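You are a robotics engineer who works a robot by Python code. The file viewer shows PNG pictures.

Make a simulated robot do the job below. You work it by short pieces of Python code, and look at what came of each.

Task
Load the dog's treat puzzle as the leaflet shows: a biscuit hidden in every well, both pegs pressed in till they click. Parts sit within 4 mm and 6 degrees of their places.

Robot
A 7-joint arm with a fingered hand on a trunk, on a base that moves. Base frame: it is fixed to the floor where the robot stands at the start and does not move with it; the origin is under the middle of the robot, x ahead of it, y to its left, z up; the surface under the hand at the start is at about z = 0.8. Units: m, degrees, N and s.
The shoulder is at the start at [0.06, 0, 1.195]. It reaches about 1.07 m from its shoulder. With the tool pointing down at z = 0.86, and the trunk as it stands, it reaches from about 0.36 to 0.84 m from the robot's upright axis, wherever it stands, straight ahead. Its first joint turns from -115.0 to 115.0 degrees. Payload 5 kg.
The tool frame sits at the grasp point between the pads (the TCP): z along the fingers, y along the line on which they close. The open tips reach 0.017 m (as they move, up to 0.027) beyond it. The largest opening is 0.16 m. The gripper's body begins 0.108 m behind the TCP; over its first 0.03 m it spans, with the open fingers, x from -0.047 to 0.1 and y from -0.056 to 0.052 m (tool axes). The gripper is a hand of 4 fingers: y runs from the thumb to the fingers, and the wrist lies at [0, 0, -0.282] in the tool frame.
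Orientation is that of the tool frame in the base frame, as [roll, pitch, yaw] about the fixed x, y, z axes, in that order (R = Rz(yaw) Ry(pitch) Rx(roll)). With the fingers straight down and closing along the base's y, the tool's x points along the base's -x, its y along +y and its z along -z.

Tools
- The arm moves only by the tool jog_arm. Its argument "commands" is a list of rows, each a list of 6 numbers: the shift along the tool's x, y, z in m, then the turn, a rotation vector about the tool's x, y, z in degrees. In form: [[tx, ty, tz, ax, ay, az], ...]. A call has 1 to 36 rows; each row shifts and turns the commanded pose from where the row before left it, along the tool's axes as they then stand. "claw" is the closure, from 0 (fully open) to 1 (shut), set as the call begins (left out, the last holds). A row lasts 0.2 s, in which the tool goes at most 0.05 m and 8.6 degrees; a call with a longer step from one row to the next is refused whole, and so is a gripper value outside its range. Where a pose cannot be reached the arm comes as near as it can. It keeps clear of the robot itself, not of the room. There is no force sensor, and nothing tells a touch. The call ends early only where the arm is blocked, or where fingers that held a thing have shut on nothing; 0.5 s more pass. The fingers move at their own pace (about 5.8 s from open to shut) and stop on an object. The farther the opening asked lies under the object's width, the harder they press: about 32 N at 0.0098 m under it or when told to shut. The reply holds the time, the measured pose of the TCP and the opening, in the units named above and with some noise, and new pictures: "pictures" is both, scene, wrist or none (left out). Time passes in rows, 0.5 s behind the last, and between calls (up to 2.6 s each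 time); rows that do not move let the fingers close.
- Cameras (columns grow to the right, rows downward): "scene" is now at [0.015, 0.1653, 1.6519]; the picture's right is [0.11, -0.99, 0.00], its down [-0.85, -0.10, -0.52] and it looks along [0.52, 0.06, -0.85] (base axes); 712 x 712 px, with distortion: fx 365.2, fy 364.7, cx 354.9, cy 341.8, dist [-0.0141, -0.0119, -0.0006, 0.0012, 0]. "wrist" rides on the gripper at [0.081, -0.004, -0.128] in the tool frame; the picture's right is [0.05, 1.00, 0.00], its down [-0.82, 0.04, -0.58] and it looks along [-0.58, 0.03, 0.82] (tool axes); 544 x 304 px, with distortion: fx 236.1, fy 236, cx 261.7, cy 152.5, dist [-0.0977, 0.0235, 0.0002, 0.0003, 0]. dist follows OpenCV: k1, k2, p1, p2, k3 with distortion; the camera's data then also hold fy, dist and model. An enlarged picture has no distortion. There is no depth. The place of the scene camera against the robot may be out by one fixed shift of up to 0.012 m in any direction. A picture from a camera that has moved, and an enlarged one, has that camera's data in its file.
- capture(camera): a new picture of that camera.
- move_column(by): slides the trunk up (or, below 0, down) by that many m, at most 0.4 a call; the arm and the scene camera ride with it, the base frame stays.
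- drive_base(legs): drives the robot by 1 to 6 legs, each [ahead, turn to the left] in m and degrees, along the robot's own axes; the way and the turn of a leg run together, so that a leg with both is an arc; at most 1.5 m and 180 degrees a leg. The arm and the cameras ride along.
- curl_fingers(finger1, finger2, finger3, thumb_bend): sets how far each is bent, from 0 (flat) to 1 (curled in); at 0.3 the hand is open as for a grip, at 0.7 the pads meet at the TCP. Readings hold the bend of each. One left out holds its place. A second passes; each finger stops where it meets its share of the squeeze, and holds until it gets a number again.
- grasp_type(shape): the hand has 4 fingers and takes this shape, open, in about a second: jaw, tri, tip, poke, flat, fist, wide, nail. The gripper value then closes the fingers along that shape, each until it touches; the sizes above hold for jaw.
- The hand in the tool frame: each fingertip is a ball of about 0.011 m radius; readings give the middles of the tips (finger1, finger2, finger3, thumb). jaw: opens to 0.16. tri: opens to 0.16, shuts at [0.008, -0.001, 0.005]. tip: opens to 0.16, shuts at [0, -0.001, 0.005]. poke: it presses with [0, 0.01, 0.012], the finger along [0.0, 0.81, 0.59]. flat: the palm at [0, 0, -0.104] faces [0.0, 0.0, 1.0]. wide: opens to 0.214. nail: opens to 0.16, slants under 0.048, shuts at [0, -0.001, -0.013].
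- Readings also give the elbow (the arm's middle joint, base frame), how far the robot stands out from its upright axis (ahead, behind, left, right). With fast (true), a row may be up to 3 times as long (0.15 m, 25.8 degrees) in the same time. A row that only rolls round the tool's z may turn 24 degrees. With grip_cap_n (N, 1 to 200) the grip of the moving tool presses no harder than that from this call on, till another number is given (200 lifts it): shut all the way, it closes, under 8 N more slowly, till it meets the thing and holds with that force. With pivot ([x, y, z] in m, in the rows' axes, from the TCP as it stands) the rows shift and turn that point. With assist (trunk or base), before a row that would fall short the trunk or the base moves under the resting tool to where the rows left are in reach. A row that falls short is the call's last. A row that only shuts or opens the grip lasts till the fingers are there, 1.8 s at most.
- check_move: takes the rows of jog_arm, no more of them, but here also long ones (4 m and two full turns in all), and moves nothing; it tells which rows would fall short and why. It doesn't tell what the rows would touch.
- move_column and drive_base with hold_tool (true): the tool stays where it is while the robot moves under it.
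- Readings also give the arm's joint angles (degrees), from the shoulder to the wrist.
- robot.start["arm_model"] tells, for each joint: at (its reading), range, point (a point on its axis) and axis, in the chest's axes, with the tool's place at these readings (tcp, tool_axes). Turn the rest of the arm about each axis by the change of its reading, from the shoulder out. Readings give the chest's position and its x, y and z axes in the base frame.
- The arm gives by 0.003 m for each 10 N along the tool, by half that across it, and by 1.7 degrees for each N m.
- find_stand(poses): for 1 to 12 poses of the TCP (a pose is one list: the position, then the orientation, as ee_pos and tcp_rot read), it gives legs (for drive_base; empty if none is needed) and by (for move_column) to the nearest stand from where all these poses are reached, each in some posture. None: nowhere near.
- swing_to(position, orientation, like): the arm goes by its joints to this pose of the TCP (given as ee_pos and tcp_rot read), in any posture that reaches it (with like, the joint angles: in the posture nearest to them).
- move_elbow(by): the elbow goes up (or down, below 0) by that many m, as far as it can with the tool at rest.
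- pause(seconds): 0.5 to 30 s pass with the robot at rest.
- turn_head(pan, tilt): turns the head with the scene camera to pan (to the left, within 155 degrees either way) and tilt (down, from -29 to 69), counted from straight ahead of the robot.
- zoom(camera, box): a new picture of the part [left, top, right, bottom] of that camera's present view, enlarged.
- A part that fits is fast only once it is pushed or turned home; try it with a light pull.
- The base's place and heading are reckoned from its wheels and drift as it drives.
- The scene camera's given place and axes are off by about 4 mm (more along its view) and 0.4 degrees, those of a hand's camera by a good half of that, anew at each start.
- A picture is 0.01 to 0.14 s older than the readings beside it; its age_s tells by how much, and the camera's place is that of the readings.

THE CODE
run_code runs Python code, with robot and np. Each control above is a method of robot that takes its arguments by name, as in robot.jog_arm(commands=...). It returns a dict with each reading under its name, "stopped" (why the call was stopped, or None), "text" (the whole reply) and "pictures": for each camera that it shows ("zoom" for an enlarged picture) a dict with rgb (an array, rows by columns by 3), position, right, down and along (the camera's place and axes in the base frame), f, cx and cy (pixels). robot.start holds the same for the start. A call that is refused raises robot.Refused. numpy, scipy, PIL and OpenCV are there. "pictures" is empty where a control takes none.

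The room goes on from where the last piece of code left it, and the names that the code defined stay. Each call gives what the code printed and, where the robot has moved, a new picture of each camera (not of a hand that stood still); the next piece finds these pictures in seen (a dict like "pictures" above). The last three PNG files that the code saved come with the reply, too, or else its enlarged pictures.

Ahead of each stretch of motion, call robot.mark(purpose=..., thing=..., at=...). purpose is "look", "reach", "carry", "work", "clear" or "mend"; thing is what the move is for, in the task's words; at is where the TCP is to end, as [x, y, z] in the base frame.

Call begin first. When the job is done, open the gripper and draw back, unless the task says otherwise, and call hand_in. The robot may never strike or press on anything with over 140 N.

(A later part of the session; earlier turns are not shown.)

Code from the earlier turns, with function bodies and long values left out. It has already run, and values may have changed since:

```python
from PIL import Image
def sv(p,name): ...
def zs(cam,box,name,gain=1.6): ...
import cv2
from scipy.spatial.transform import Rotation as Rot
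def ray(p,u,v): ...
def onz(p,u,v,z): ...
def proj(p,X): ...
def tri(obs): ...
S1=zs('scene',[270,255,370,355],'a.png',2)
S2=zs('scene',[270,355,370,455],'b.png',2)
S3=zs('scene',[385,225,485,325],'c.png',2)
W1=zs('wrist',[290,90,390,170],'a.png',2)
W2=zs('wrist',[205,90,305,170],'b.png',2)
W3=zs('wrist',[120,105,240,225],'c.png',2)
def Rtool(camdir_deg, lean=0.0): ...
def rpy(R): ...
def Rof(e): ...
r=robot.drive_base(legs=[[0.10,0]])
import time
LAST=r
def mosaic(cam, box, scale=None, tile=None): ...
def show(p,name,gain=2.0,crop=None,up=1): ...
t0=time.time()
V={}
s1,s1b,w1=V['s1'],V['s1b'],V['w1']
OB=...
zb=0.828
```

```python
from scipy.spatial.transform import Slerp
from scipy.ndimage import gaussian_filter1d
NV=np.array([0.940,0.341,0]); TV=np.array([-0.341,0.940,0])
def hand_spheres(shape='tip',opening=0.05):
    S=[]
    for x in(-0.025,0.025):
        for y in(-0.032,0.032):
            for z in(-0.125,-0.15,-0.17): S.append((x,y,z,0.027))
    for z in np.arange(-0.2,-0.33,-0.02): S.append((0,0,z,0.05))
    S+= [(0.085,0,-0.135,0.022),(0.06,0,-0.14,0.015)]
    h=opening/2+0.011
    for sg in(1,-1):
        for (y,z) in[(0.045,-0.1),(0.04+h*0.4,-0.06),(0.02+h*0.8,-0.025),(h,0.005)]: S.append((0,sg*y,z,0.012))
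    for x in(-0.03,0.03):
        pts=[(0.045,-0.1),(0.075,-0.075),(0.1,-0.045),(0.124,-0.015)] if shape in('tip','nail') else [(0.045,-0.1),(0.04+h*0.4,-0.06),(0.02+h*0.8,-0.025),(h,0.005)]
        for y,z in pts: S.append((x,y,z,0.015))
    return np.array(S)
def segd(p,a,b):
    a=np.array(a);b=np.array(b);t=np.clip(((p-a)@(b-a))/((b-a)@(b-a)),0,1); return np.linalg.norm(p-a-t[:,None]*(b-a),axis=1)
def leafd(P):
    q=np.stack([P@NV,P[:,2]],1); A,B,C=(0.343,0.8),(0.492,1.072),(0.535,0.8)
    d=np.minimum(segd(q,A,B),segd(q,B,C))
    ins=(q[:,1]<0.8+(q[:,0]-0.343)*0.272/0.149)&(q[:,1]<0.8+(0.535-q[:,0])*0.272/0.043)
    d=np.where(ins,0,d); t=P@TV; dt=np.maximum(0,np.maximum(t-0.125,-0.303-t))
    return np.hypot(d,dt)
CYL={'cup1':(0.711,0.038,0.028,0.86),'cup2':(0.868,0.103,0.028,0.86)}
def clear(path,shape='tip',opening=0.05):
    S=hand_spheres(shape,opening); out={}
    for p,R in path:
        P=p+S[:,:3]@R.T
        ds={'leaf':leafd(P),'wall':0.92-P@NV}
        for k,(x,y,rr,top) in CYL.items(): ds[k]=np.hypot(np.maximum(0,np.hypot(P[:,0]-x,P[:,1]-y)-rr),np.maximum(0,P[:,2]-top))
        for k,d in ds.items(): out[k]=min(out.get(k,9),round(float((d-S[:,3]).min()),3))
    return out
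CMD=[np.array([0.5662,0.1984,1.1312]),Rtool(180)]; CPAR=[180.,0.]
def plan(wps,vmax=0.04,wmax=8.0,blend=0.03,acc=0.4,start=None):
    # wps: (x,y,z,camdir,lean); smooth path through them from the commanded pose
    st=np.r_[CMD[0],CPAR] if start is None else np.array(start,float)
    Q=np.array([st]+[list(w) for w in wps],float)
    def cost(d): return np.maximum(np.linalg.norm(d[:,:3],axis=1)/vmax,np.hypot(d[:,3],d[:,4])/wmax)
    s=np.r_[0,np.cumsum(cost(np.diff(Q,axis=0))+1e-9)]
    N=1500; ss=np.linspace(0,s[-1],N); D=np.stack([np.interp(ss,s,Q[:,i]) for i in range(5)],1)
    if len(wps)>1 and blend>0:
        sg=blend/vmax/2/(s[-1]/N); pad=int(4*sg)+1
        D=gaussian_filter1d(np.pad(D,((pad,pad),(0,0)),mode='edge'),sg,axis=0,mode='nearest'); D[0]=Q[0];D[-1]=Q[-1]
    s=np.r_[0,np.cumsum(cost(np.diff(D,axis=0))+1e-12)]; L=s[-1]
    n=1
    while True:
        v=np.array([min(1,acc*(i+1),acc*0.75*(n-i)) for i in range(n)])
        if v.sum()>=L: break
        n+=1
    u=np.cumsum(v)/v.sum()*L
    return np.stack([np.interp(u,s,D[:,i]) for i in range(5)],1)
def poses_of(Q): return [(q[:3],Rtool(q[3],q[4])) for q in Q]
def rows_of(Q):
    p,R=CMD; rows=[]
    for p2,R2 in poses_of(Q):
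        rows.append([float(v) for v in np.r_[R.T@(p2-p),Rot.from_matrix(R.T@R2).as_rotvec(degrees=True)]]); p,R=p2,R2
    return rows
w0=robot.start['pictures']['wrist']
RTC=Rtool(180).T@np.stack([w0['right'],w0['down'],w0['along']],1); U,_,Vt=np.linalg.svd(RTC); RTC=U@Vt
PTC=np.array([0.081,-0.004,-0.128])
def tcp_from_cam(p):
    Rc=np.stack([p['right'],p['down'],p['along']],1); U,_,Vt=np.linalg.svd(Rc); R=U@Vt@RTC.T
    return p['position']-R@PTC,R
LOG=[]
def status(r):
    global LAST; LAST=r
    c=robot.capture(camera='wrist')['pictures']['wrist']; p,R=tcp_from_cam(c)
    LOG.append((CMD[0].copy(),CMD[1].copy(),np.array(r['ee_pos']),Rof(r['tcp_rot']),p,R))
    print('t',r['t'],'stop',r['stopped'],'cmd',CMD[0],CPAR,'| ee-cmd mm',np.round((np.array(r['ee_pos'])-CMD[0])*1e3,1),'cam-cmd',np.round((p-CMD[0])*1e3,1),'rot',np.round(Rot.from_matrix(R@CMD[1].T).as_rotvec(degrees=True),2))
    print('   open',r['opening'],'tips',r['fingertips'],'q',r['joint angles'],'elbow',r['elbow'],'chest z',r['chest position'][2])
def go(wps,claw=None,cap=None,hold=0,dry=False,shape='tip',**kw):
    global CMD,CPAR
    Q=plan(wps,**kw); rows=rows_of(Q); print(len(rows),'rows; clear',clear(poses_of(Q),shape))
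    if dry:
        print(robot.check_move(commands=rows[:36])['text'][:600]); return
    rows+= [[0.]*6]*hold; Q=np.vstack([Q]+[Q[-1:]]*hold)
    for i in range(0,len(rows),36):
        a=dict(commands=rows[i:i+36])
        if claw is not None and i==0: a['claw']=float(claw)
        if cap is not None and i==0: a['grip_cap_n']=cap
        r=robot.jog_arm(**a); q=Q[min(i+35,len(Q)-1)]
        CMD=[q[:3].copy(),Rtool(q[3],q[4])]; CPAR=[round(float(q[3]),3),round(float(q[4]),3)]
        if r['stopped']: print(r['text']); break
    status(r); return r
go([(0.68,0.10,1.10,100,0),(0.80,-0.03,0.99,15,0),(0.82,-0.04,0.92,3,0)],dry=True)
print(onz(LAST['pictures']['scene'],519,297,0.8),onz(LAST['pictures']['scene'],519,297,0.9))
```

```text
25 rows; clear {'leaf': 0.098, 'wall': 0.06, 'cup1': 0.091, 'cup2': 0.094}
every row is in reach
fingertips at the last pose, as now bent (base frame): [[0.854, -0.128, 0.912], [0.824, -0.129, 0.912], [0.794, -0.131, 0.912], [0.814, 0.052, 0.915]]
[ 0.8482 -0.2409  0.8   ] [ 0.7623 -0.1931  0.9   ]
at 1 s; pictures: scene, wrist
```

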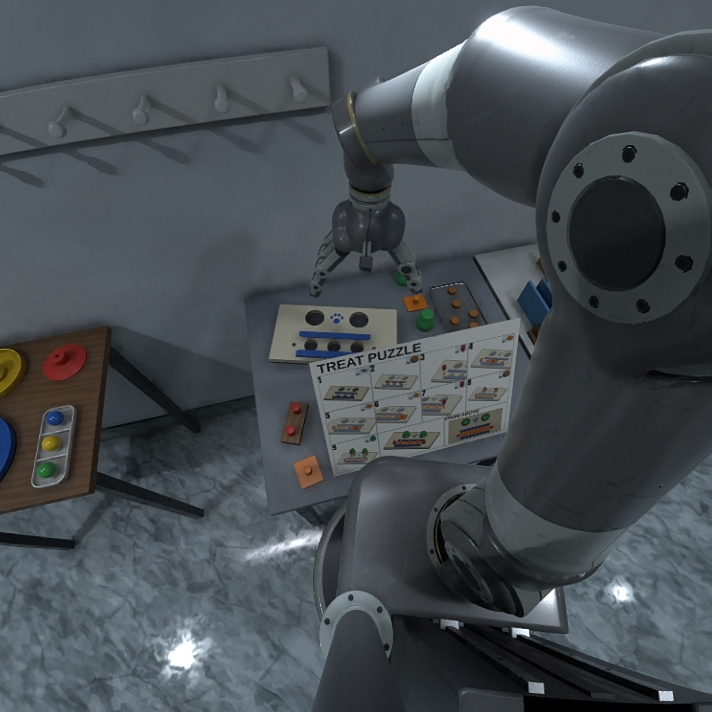

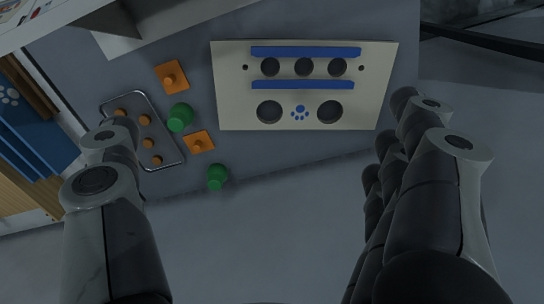

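```python
robot.mark(purpose='reach',thing='biscuit',at=[0.836,-0.04,0.826])
r=robot.grasp_type(shape='tip'); print(r['fingertips'],r['bend'])
r=go([(0.68,0.10,1.09,100,0),(0.80,-0.02,0.97,15,0),(0.832,-0.039,0.885,3,0)],claw=0.72)
print(r['bend'])
V['w2']=mosaic('wrist',[0,0,544,230],scale=3,tile=(180,100)); show(V['w2'],'a.png')
```

```text
[[0.0293, 0.1222, -0.0142], [0.0005, 0.0891, 0.0064], [-0.0303, 0.1226, -0.0142], [-0.0002, -0.0927, 0.004]] [0.03, 0.3, 0.03, 0.25]
25 rows; clear {'leaf': 0.098, 'wall': 0.048, 'cup1': 0.085, 'cup2': 0.075}
t 7.8 stop None cmd [ 0.832 -0.039  0.885] [3.0, 0.0] | ee-cmd mm [-2.   0.5 -1.4] cam-cmd [-2.4  1.  -1.4] rot [-0.02  0.14  0.09]
   open 0.0458 tips [[0.0292, 0.1227, -0.0124], [0.0004, 0.0329, 0.0061], [-0.03, 0.1231, -0.0124], [-0.0005, -0.035, 0.0039]] q [-20.9, 63.7, -42.8, 73.6, 25.4, 70.2, 39.3] elbow [0.5051, 0.1042, 1.3413] chest z 1.1935
[0.02, 0.59, 0.02, 0.59]
a.png (779, 1815, 3)
at 8 s; pictures: scene, wrist, a.png
```

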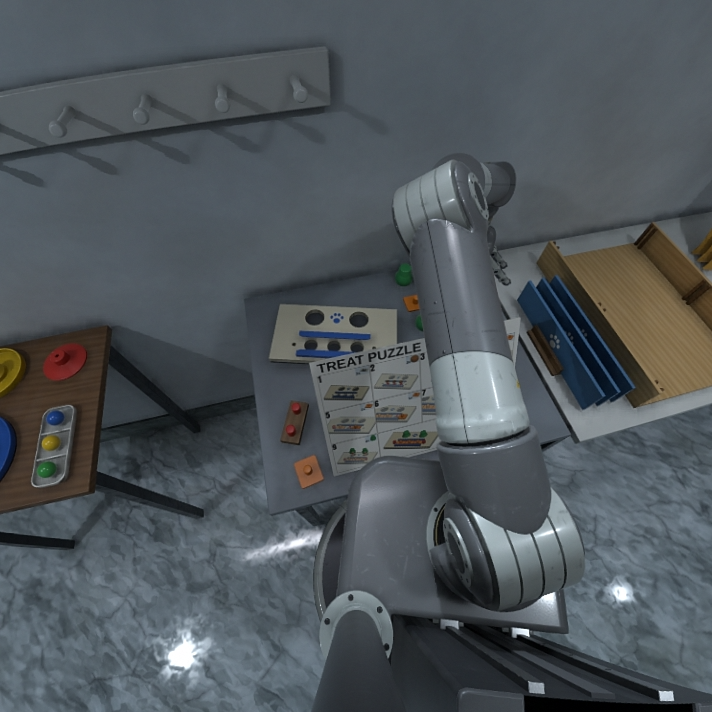

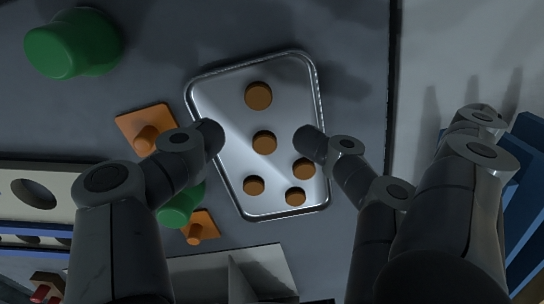

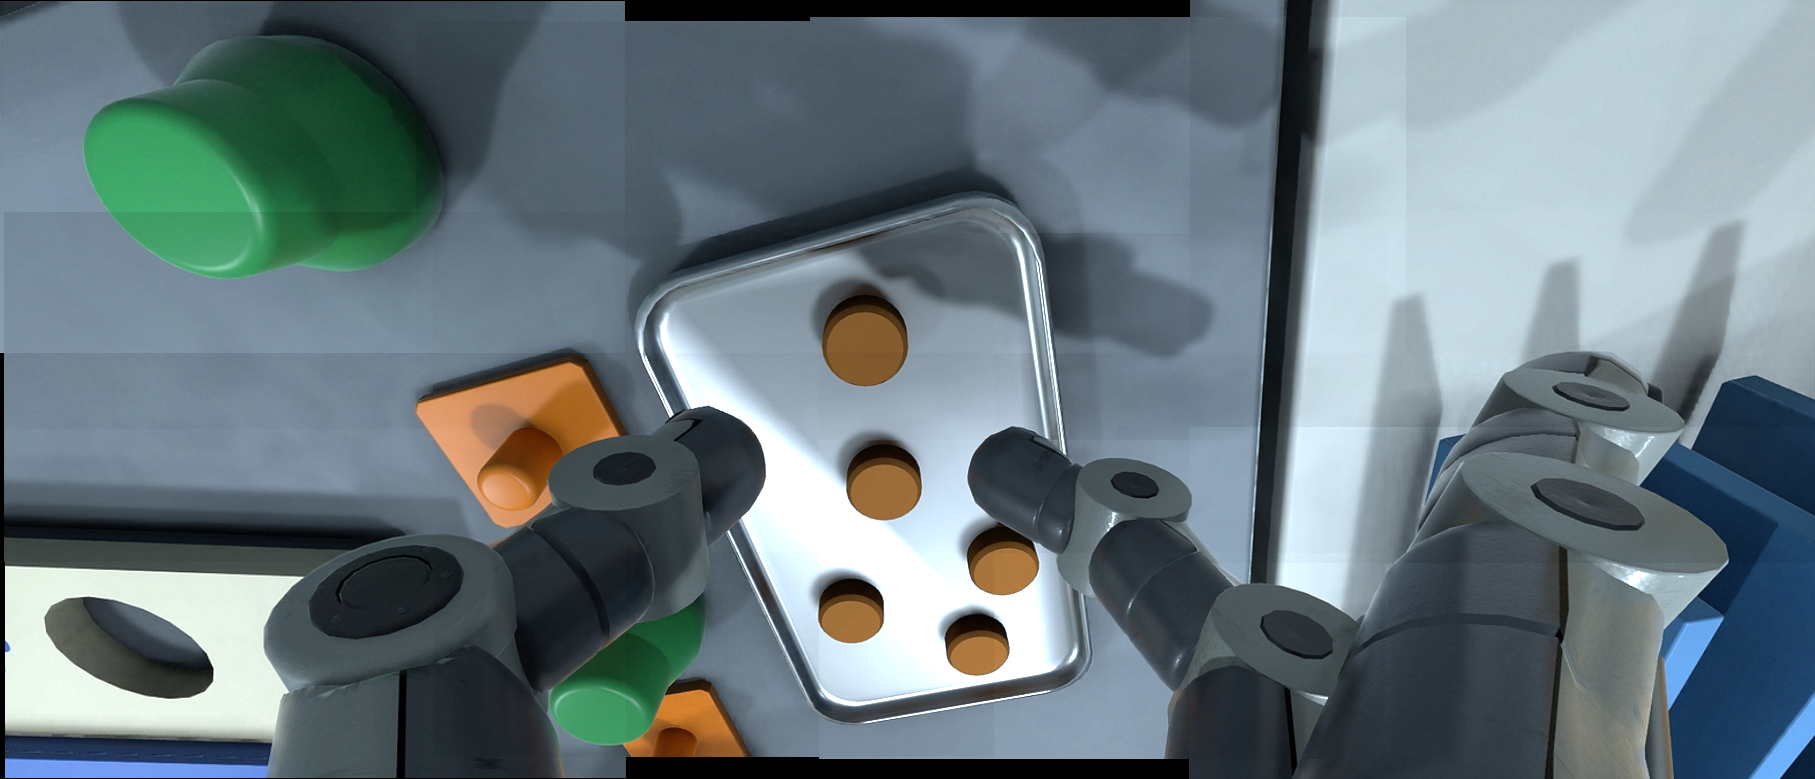

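```python
V['w2z']=mosaic('wrist',[190,70,335,215],scale=6,tile=(90,51)); show(V['w2z'],'a.png')
V['s2']=mosaic('scene',[260,245,420,370]); show(V['s2'],'b.png')
```

```text
a.png (885, 896, 3)
b.png (751, 961, 3)
at 8 s; pictures: a.png, b.png
```

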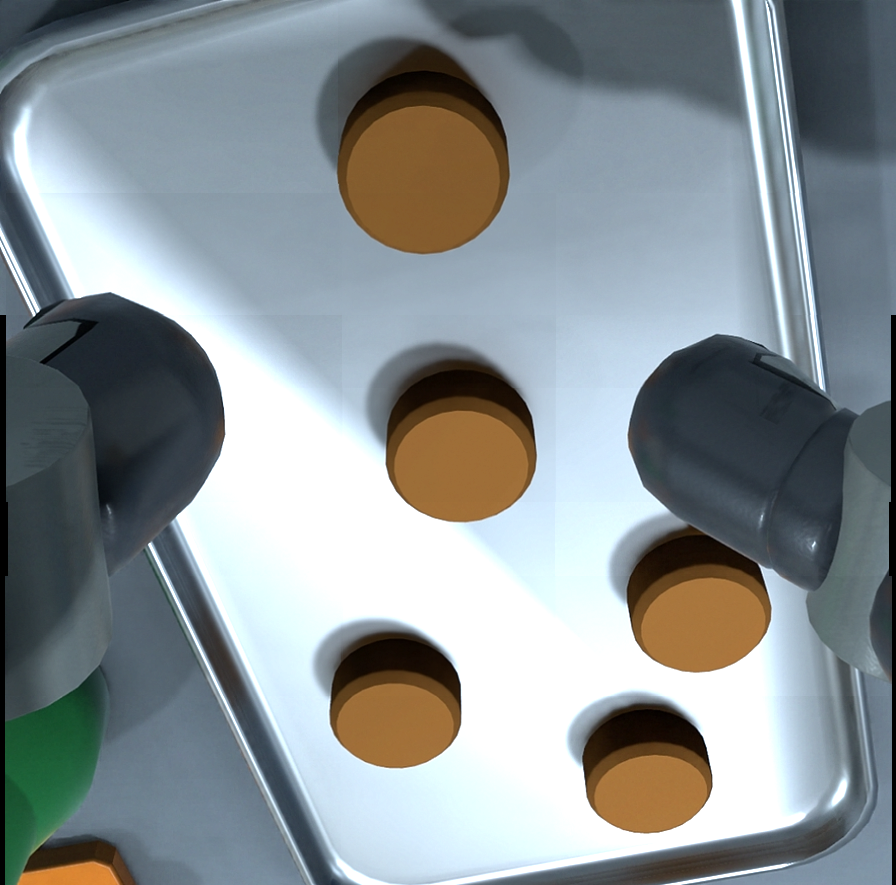

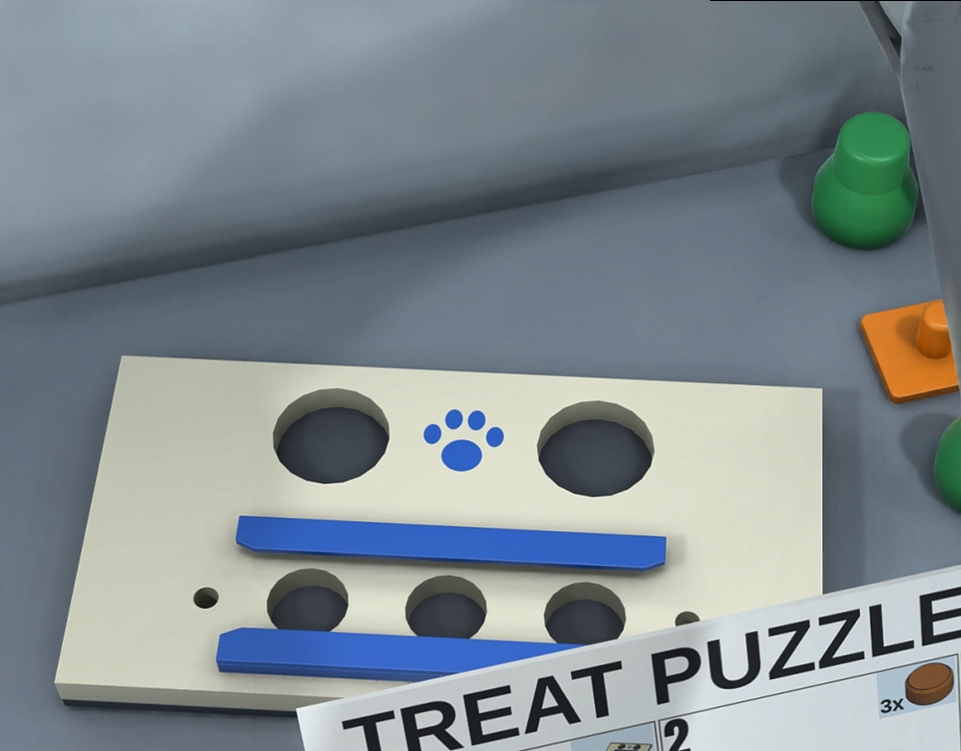

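```python
from scipy.optimize import least_squares
w2,w2z,s2=V['w2'],V['w2z'],V['s2']
for p in(W1,W2,W3): p['cam']='wrist'; p['pre']=True
for p in(S1,S2,S3): p['cam']='scene'; p['pre']=True
OB['bis1']+=[(w2z,423,179)];OB['bis2']+=[(w2z,461.5,465)];OB['bis3']+=[(w2z,396,725.5)]
OB['bis4']=[(s1,1283,308),(w2z,702,623.5)];OB['bis5']=[(w1,179,388),(w2z,649,793.5)]
OB['cup1']+=[(w2,602,712)];OB['cup2']+=[(w2,168,190),(s2,874,137)];OB['k2']+=[(w2,503,487)]
OB['BR']=[(w1,800,389.5),(w2,129,648),(s1,595.5,347)]
OB['pegF']=[(S2,241,98),(s1b,280,134)];OB['pegN']=[(S2,206,238),(s1b,246,267)];OB['k0']=[(S2,323,495),(s1b,349,509)]
OB['bFL']+=[(S1,124,159)];OB['bNL']+=[(S1,54,509)];OB['hL']+=[(S1,222,419)];OB['bFR']+=[(S3,95,408)]
TIPOB=[(w2z,729,435,[0.0,0.0329,0.0061]),(w2z,106,412,[0.0,-0.035,0.0039])]
CAL=np.zeros(15)
def fix(p,cal=None):
    cal=CAL if cal is None else cal
    cam=p.get('cam') or ('scene' if p['position'][2]>1.5 else 'wrist')
    c=cal[:6] if cam=='wrist' else cal[6:12]
    Rc=np.stack([p['right'],p['down'],p['along']],1); q=dict(p)
    R2=Rc@Rot.from_rotvec(c[3:]).as_matrix(); pos=p['position']+Rc@c[:3]
    if p.get('pre'):
        Rz=Rot.from_rotvec([0,0,cal[14]]).as_matrix(); pos=Rz@pos+np.r_[cal[12:14],0]; R2=Rz@R2
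    q.update(position=pos,right=R2[:,0],down=R2[:,1],along=R2[:,2]); return q
def pj(q,X):
    d=np.asarray(X)-q['position']; z=d@q['along']; return np.stack([q['f']*(d@q['right'])/z+q['cx'],q['f']*(d@q['down'])/z+q['cy']],-1)
SAMEZ=[['bFL','bNL','bFR','bNR','hL','hR','paw','BR'],['bis1','bis2','bis3','bis4','bis5'],['cup1','cup2'],['k0','k1','k2'],['pegF','pegN']]
PT={}
def BA(verbose=True):
    global CAL,PT
    ks=list(OB); X0=[PT.get(k, tri(OB[k])[0] if len(OB[k])>1 else onz(*OB[k][0],0.83)) for k in ks]
    sg=np.r_[0.002,0.002,0.003,[np.radians(0.25)]*3,[0.008]*3,[np.radians(0.4)]*3,0.002,0.002,0.003]
    def res(x):
        cal=x[:15]; X=dict(zip(ks,x[15:].reshape(-1,3))); out=[cal/sg]; cache={}
        for k in ks:
            for p,u,v in OB[k]:
                q=cache.get(id(p)) or cache.setdefault(id(p),fix(p,cal))
                s=p['f']*(0.0012 if p['cam']=='wrist' else 0.0005)*(2.5 if k[:3] in('cup','peg') or k[0]=='k' else 1)
                out.append((pj(q,X[k])-[u,v])/s)
        for p,u,v,t in TIPOB:
            pp,R=tcp_from_cam(p); out.append((pj(fix(p,cal),pp+R@np.array(t))-[u,v])/(p['f']*0.003))
        for g in SAMEZ:
            z=np.array([X[k][2] for k in g if k in X]); out.append((z-z.mean())/0.0002)
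        return np.concatenate(out)
    s=least_squares(res,np.r_[CAL,np.ravel(X0)],loss='soft_l1',x_scale=0.001)
    CAL=s.x[:15]; PT=dict(zip(ks,s.x[15:].reshape(-1,3)))
    sd=np.sqrt(np.diag(np.linalg.pinv(s.jac.T@s.jac)))
    print('rms',np.sqrt(np.mean(s.fun**2)),'max',np.abs(s.fun).max(),'wrist mm',CAL[:3]*1e3,'deg',np.degrees(CAL[3:6]),'sd',sd[:3]*1e3,np.degrees(sd[3:6]),'scene',CAL[6:9]*1e3,np.degrees(CAL[9:12]),'pre',CAL[12:])
    if verbose:
        for i,k in enumerate(ks): print(k,PT[k],np.round(sd[15+3*i:18+3*i]*1e3,1))
BA()
def circ(c,r,n=60): a=np.linspace(0,2*np.pi,n); return np.asarray(c)+r*np.stack([np.cos(a),np.sin(a),0*a],1)
def overlay(p,curves,name,gain=2.0,crop=None,up=1):
    im=np.ascontiguousarray(np.clip(p['rgb'].astype(float)*gain,0,255).astype(np.uint8)); q=fix(p); o=np.zeros(2)
    if crop is not None: im=np.ascontiguousarray(im[crop[1]:crop[3],crop[0]:crop[2]]); o=np.array(crop[:2])
    if up!=1: im=cv2.resize(im,None,fx=up,fy=up,interpolation=cv2.INTER_CUBIC)
    for C in curves: cv2.polylines(im,[np.round(((pj(q,np.array(C))-o+0.5)*up-0.5)*16).astype(np.int32)],False,(255,0,255),1,cv2.LINE_AA,4)
    Image.fromarray(im).save(name)
cs=[]
for i in range(1,6):
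    c=PT['bis%d'%i]; cs+=[circ(c,0.0115),circ(c-[0,0,0.002],0.013),circ(c-[0,0,0.010],0.013)]
overlay(w2z,cs,'a.png')
```

```text
rms 0.332668690770295 max 1.0771208348382704 wrist mm [ 1.0192 -1.8107  1.1709] deg [-0.1238  0.0484 -0.0134] sd [0.4722 0.5957 1.1369] [0.1418 0.0783 0.1781] scene [-0.6774 -1.3394  1.1011] [-0.2669 -0.0848 -0.1649] pre [ 0.0006 -0.      0.0015]
bFL [0.7169 0.4508 0.8255] [1.6 1.  1.2]
bNL [0.5413 0.4398 0.8254] [1.3 1.1 1.2]
bFR [0.7365 0.1216 0.8254] [0.8 0.4 1.2]
bNR [0.5614 0.1108 0.8254] [0.7 0.7 1.2]
hL [0.5906 0.3841 0.8254] [1.2 0.9 1.2]
hR [0.6036 0.1724 0.8254] [0.7 0.6 1.2]
paw [0.6791 0.2833 0.8254] [1.  0.6 1.2]
bis1 [ 0.8323 -0.0361  0.8177] [0.6 0.4 1.2]
bis2 [ 0.784  -0.0471  0.8177] [0.6 0.3 1.2]
bis3 [ 0.7246 -0.0414  0.8177] [0.6 0.4 1.2]
cup1 [0.7114 0.0397 0.8559] [0.9 0.6 1.2]
cup2 [0.8668 0.1073 0.856 ] [0.7 0.8 1.2]
k2 [0.7821 0.0688 0.8306] [0.9 0.7 1.4]
k1 [0.6343 0.0294 0.8306] [1.2 1.2 1.5]
bis4 [ 0.755  -0.0934  0.8177] [0.8 0.5 1.2]
bis5 [ 0.7112 -0.0921  0.8176] [0.9 0.5 1.2]
BR [0.6906 0.2229 0.8254] [0.8 0.6 1.2]
pegF [0.4116 0.3399 0.847 ] [4.2 2.5 9.4]
pegN [0.3583 0.3418 0.847 ] [3.6 2.6 9.4]
k0 [0.2799 0.2897 0.8306] [1.3 1.7 1.5]
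at 8 s; pictures: a.png
```

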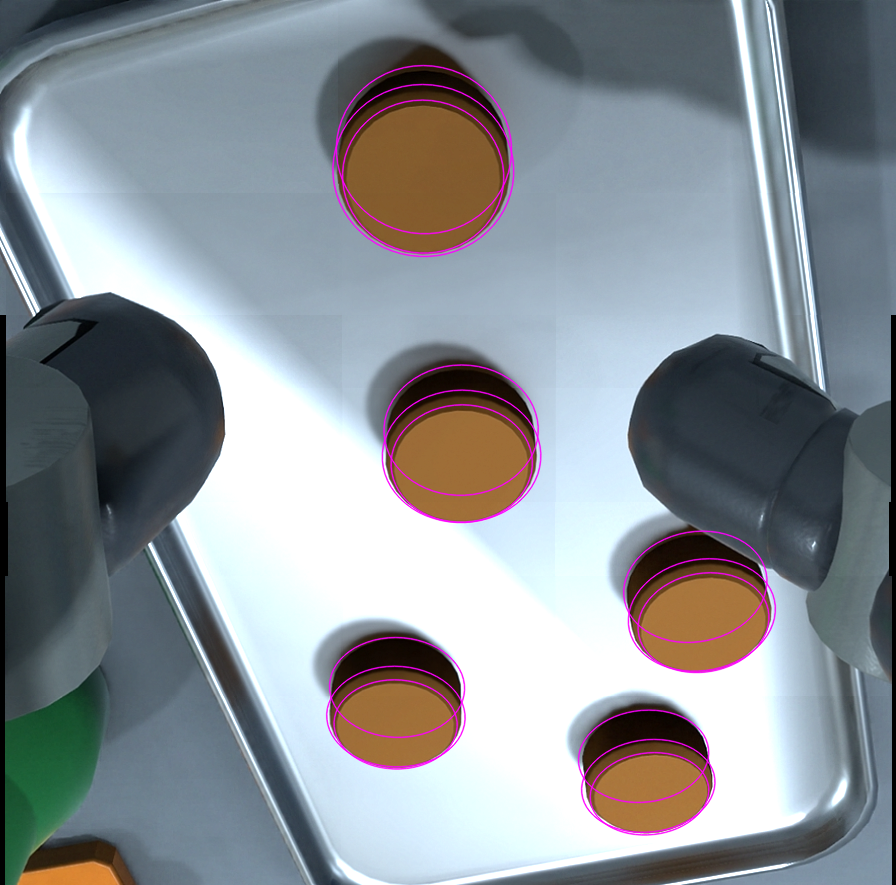

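```python
def OFF(): return LOG[-1][4]-LOG[-1][0]
def T(p,cd,lean=0): return tuple(np.array(p)-OFF())+(cd,lean)
b=PT['bis1']
r=go([T([b[0],b[1],0.85],3),T([b[0],b[1],0.8235],3)],claw=0.775,vmax=0.02,blend=0.01)
V['w3']=mosaic('wrist',[170,90,350,215],scale=5,tile=(108,61)); 
overlay(V['w3'],[circ(PT['bis%d'%i],0.0108) for i in range(1,6)],'a.png')
```

```text
6 rows; clear {'leaf': 0.199, 'wall': 0.045, 'cup1': 0.084, 'cup2': 0.058}
t 9.5 stop None cmd [ 0.8346 -0.0371  0.8249] [3.0, 0.0] | ee-cmd mm [-0.3  0.9 -0.6] cam-cmd [-1.1  1.4 -1.9] rot [0.03 0.12 0.24]
   open 0.0365 tips [[0.0296, 0.1224, -0.0115], [-0.0001, 0.028, 0.0062], [-0.0296, 0.122, -0.0135], [-0.0003, -0.0306, 0.0034]] q [-19.3, 69.2, -40.3, 71.2, 29.0, 65.6, 40.6] elbow [0.5205, 0.1016, 1.304] chest z 1.1934
at 9 s; pictures: scene, wrist, a.png
```

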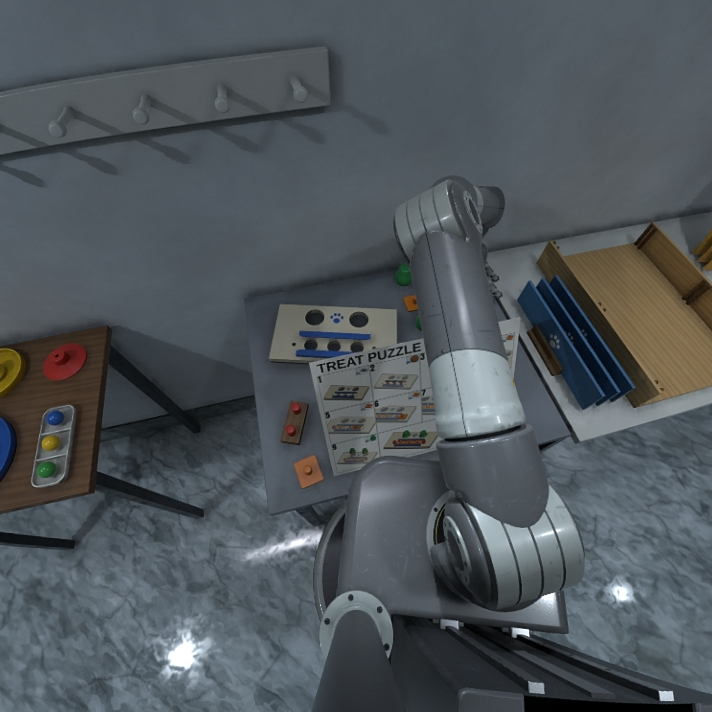

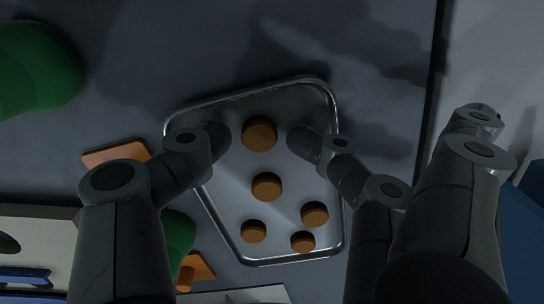

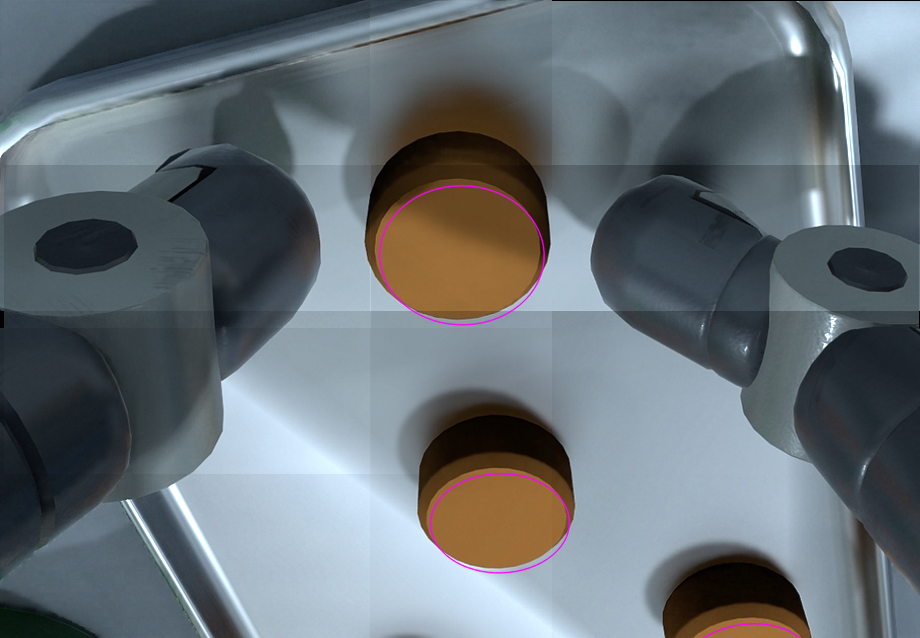

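```python
def rel(dx=0,dy=0,dz=0,dc=0,dl=0): return tuple(CMD[0]+[dx,dy,dz])+(CPAR[0]+dc,CPAR[1]+dl)
def grip(claw,cap=None,n=1):
    a=dict(commands=[[0.]*6]*n,claw=float(claw))
    if cap: a['grip_cap_n']=cap
    r=robot.jog_arm(**a); status(r); return r
r=go([rel(dz=-0.0012)],claw=1,cap=8,hold=4)
V['w4']=mosaic('wrist',[200,100,320,170],scale=5,tile=(120,70)); show(V['w4'],'a.png')
print(r['text'])
```

```text
1 rows; clear {'leaf': 0.199, 'wall': 0.045, 'cup1': 0.084, 'cup2': 0.057}
t 10.9 stop None cmd [ 0.8346 -0.0371  0.8237] [3.0, 0.0] | ee-cmd mm [-1.6 -0.2 -1.3] cam-cmd [-0.7  0.6 -1.2] rot [-0.07  0.03  0.22]
   open 0.0203 tips [[0.0305, 0.114, -0.0071], [0.0007, 0.0178, 0.0053], [-0.0298, 0.1153, -0.0074], [-0.0007, -0.0228, 0.0042]] q [-19.3, 69.3, -40.3, 71.2, 29.1, 65.5, 40.6] elbow [0.5205, 0.1016, 1.304] chest z 1.1934
a.png (352, 625, 3)
t: 10.9
ee_pos: [0.833, -0.0373, 0.8224]
tcp_rot: [180.0, 0.0, 3.2]
opening: 0.0203
shape: tip
bend: [0.09, 0.67, 0.08, 0.65]
fingertips: [[0.0305, 0.114, -0.0071], [0.0007, 0.0178, 0.0053], [-0.0298, 0.1153, -0.0074], [-0.0007, -0.0228, 0.0042]]
joint angles: [-19.3, 69.3, -40.3, 71.2, 29.1, 65.5, 40.6]
elbow: [0.5205, 0.1016, 1.304]
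joints allow a turn about the tool's z of: [150.0, -260.0]
trunk travel left (down, up): [-0.804, 0.186]
robot x, y, heading: [0.1042, -0.0004, 0.2]
stands out: [0.84, 0.302, 0.345, 0.345]
chest position: [0.1001, 0.0021, 1.1934]
chest axes: [[1.0, 0.0006, 0.0], [-0.0006, 1.0, -0.0001], [0.0, 0.0001, 1.0]]
head pan, tilt: [6.5, 58.3]
at 11 s; pictures: scene, wrist, a.png
```

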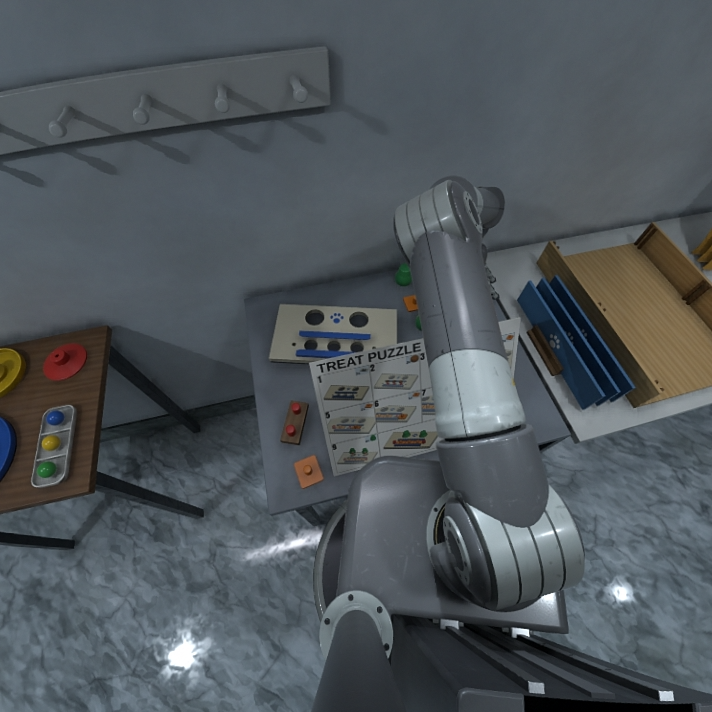

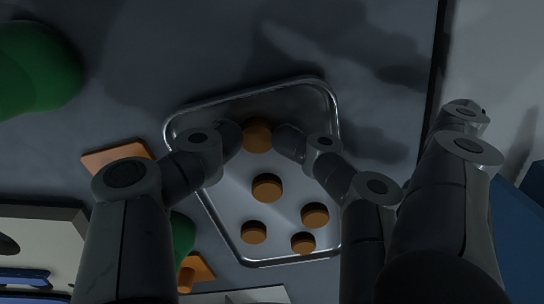

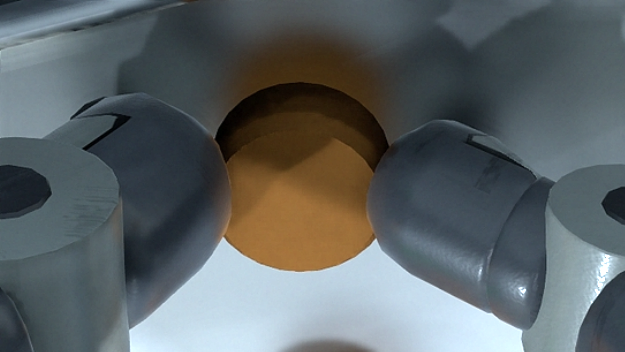

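```python
robot.mark(purpose='carry',thing='biscuit',at=[0.593,0.339,0.845])
r=go([rel(dz=0.035)],vmax=0.012)
V['w5']=mosaic('wrist',[200,100,320,170],scale=5,tile=(120,70)); show(V['w5'],'a.png')
```

```text
5 rows; clear {'leaf': 0.2, 'wall': 0.045, 'cup1': 0.084, 'cup2': 0.058}
t 12.2 stop None cmd [ 0.8346 -0.0371  0.8587] [3.0, 0.0] | ee-cmd mm [ 0.3 -0.3 -1.3] cam-cmd [-0.7  0.3 -1.5] rot [-0.06 -0.03  0.3 ]
   open 0.0194 tips [[0.0294, 0.1031, 0.0018], [0.0003, 0.0169, 0.0063], [-0.0306, 0.1005, 0.0014], [0.0001, -0.0229, 0.0034]] q [-20.0, 66.0, -41.3, 72.4, 26.6, 68.0, 40.3] elbow [0.5135, 0.0997, 1.3227] chest z 1.1934
a.png (352, 625, 3)
at 12 s; pictures: scene, wrist, a.png
```

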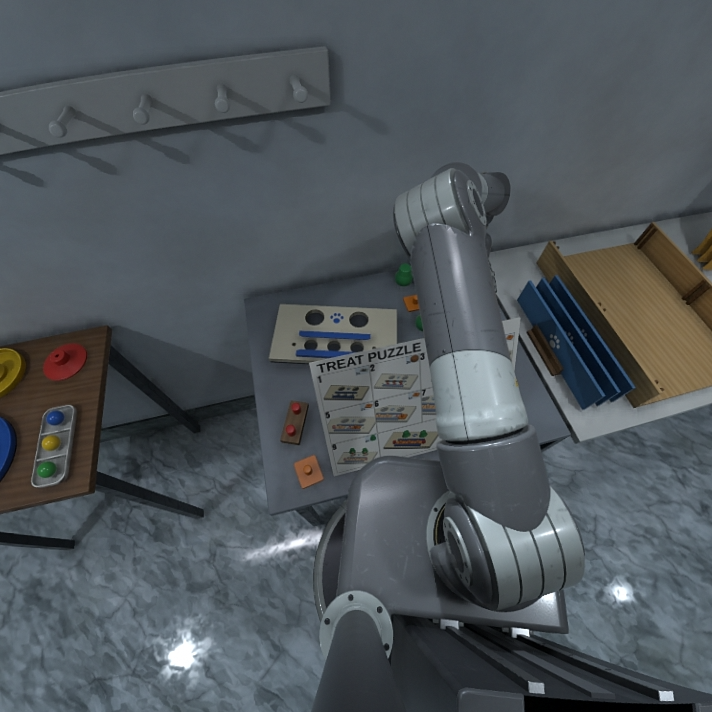

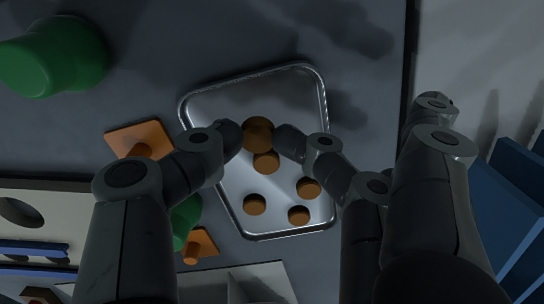

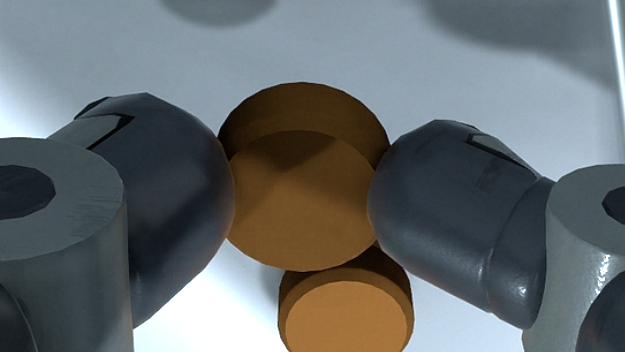

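```python
ZB=0.8245
WELL=[onz(fix(w1),*uv,PT['hL'][2]) for uv in[(1077.5,203),(940,204),(803,205)]]; print(WELL)
w=WELL[0]
r=go([(0.82,-0.02,0.915,3,0),(0.68,0.2,0.92,3.5,0),T([w[0],w[1],0.90],3.5),T([w[0],w[1],0.872],3.5)],vmax=0.04)
print(r['bend'])
V['w6']=mosaic('wrist',[90,0,420,210],scale=4); show(V['w6'],'a.png',1.5)
```

```text
[array([0.5932, 0.3391, 0.8254]), array([0.597 , 0.2782, 0.8254]), array([0.6008, 0.2174, 0.8254])]
15 rows; clear {'leaf': 0.073, 'wall': 0.047, 'cup1': 0.043, 'cup2': 0.066}
t 15.6 stop None cmd [0.5939 0.3388 0.8735] [3.5, 0.0] | ee-cmd mm [-1.5  1.1 -1.5] cam-cmd [-1.2  0.6  0. ] rot [0.04 0.07 0.17]
   open 0.0195 tips [[0.0294, 0.1031, 0.0018], [0.0003, 0.0169, 0.0063], [-0.0302, 0.095, 0.0048], [0.0001, -0.0218, 0.0035]] q [-71.4, 52.8, -44.3, 102.5, 35.7, 54.4, 73.4] elbow [0.2898, 0.2995, 1.4079] chest z 1.1946
[0.18, 0.66, 0.27, 0.65]
a.png (910, 1455, 3)
at 16 s; pictures: scene, wrist, a.png
```

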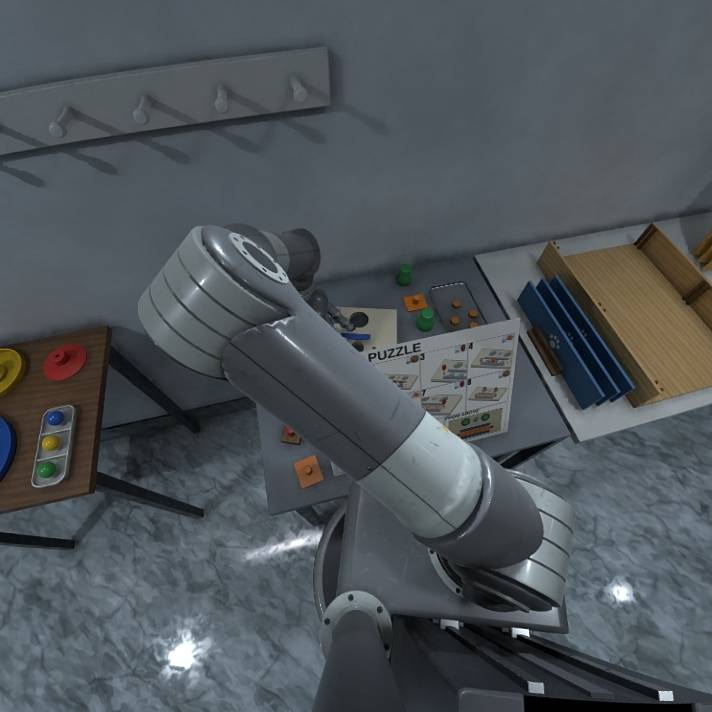

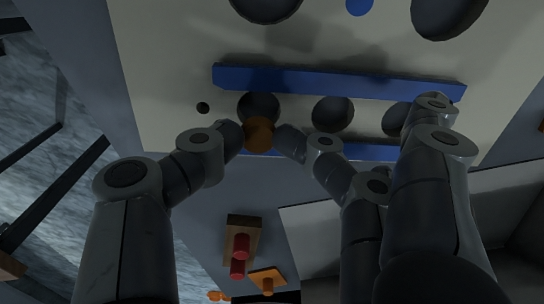

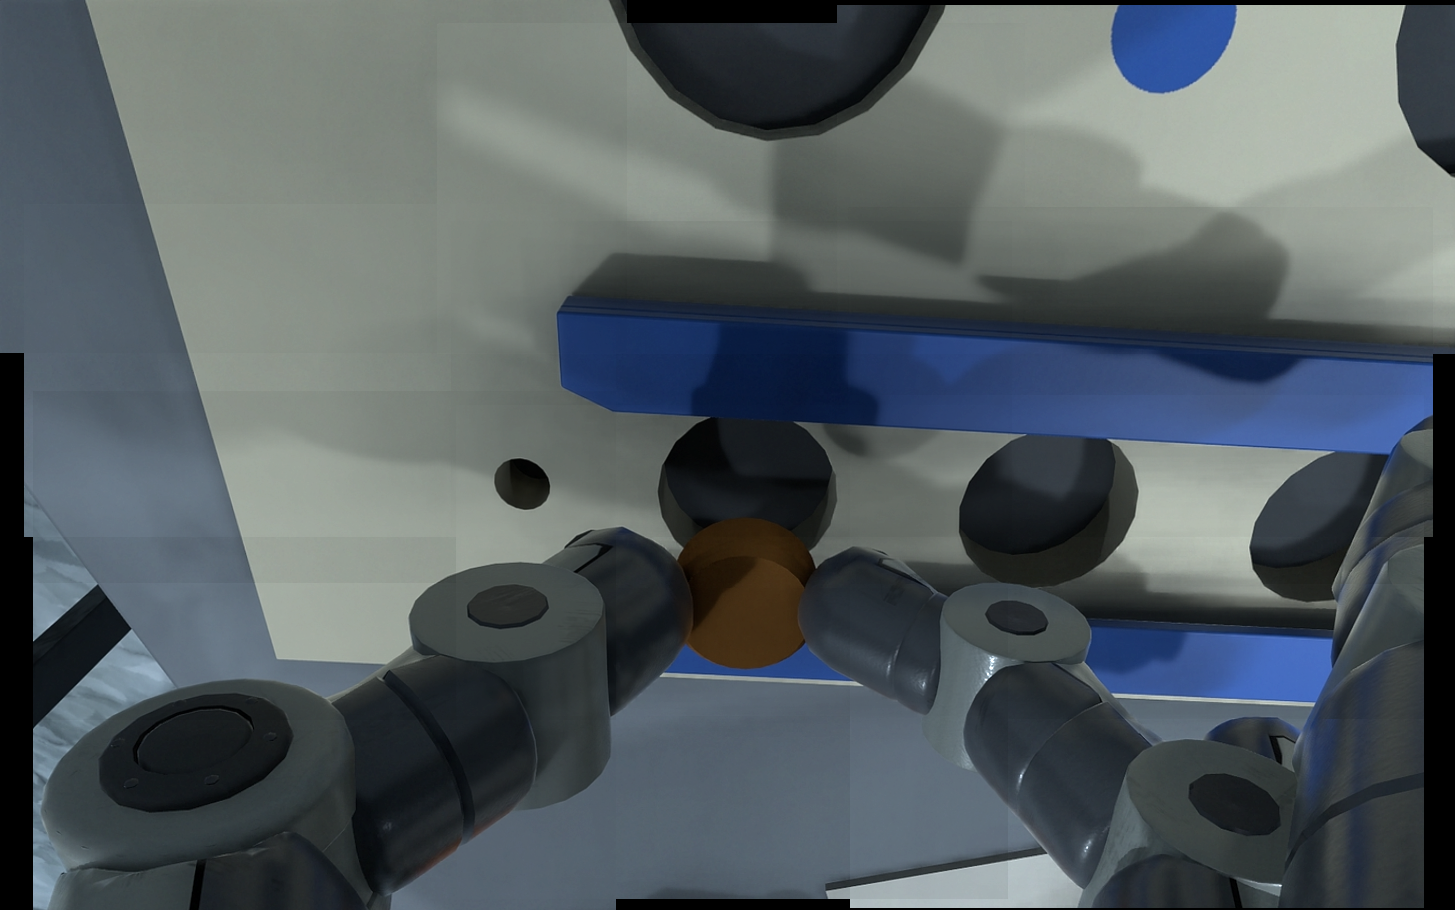

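```python
V['w6p']=mosaic('wrist',[205,205,305,304],scale=6,tile=(100,56)); show(V['w6p'],'a.png',2)
V['w6r']=mosaic('wrist',[370,0,544,180],scale=4); show(V['w6r'],'b.png',1.5)
V['w6h']=mosaic('wrist',[180,55,290,125],scale=8,tile=(80,45)); show(V['w6h'],'c.png',1.8)
```

```text
a.png (633, 652, 3)
b.png (815, 812, 3)
c.png (581, 915, 3)
at 16 s; pictures: a.png, b.png, c.png
```

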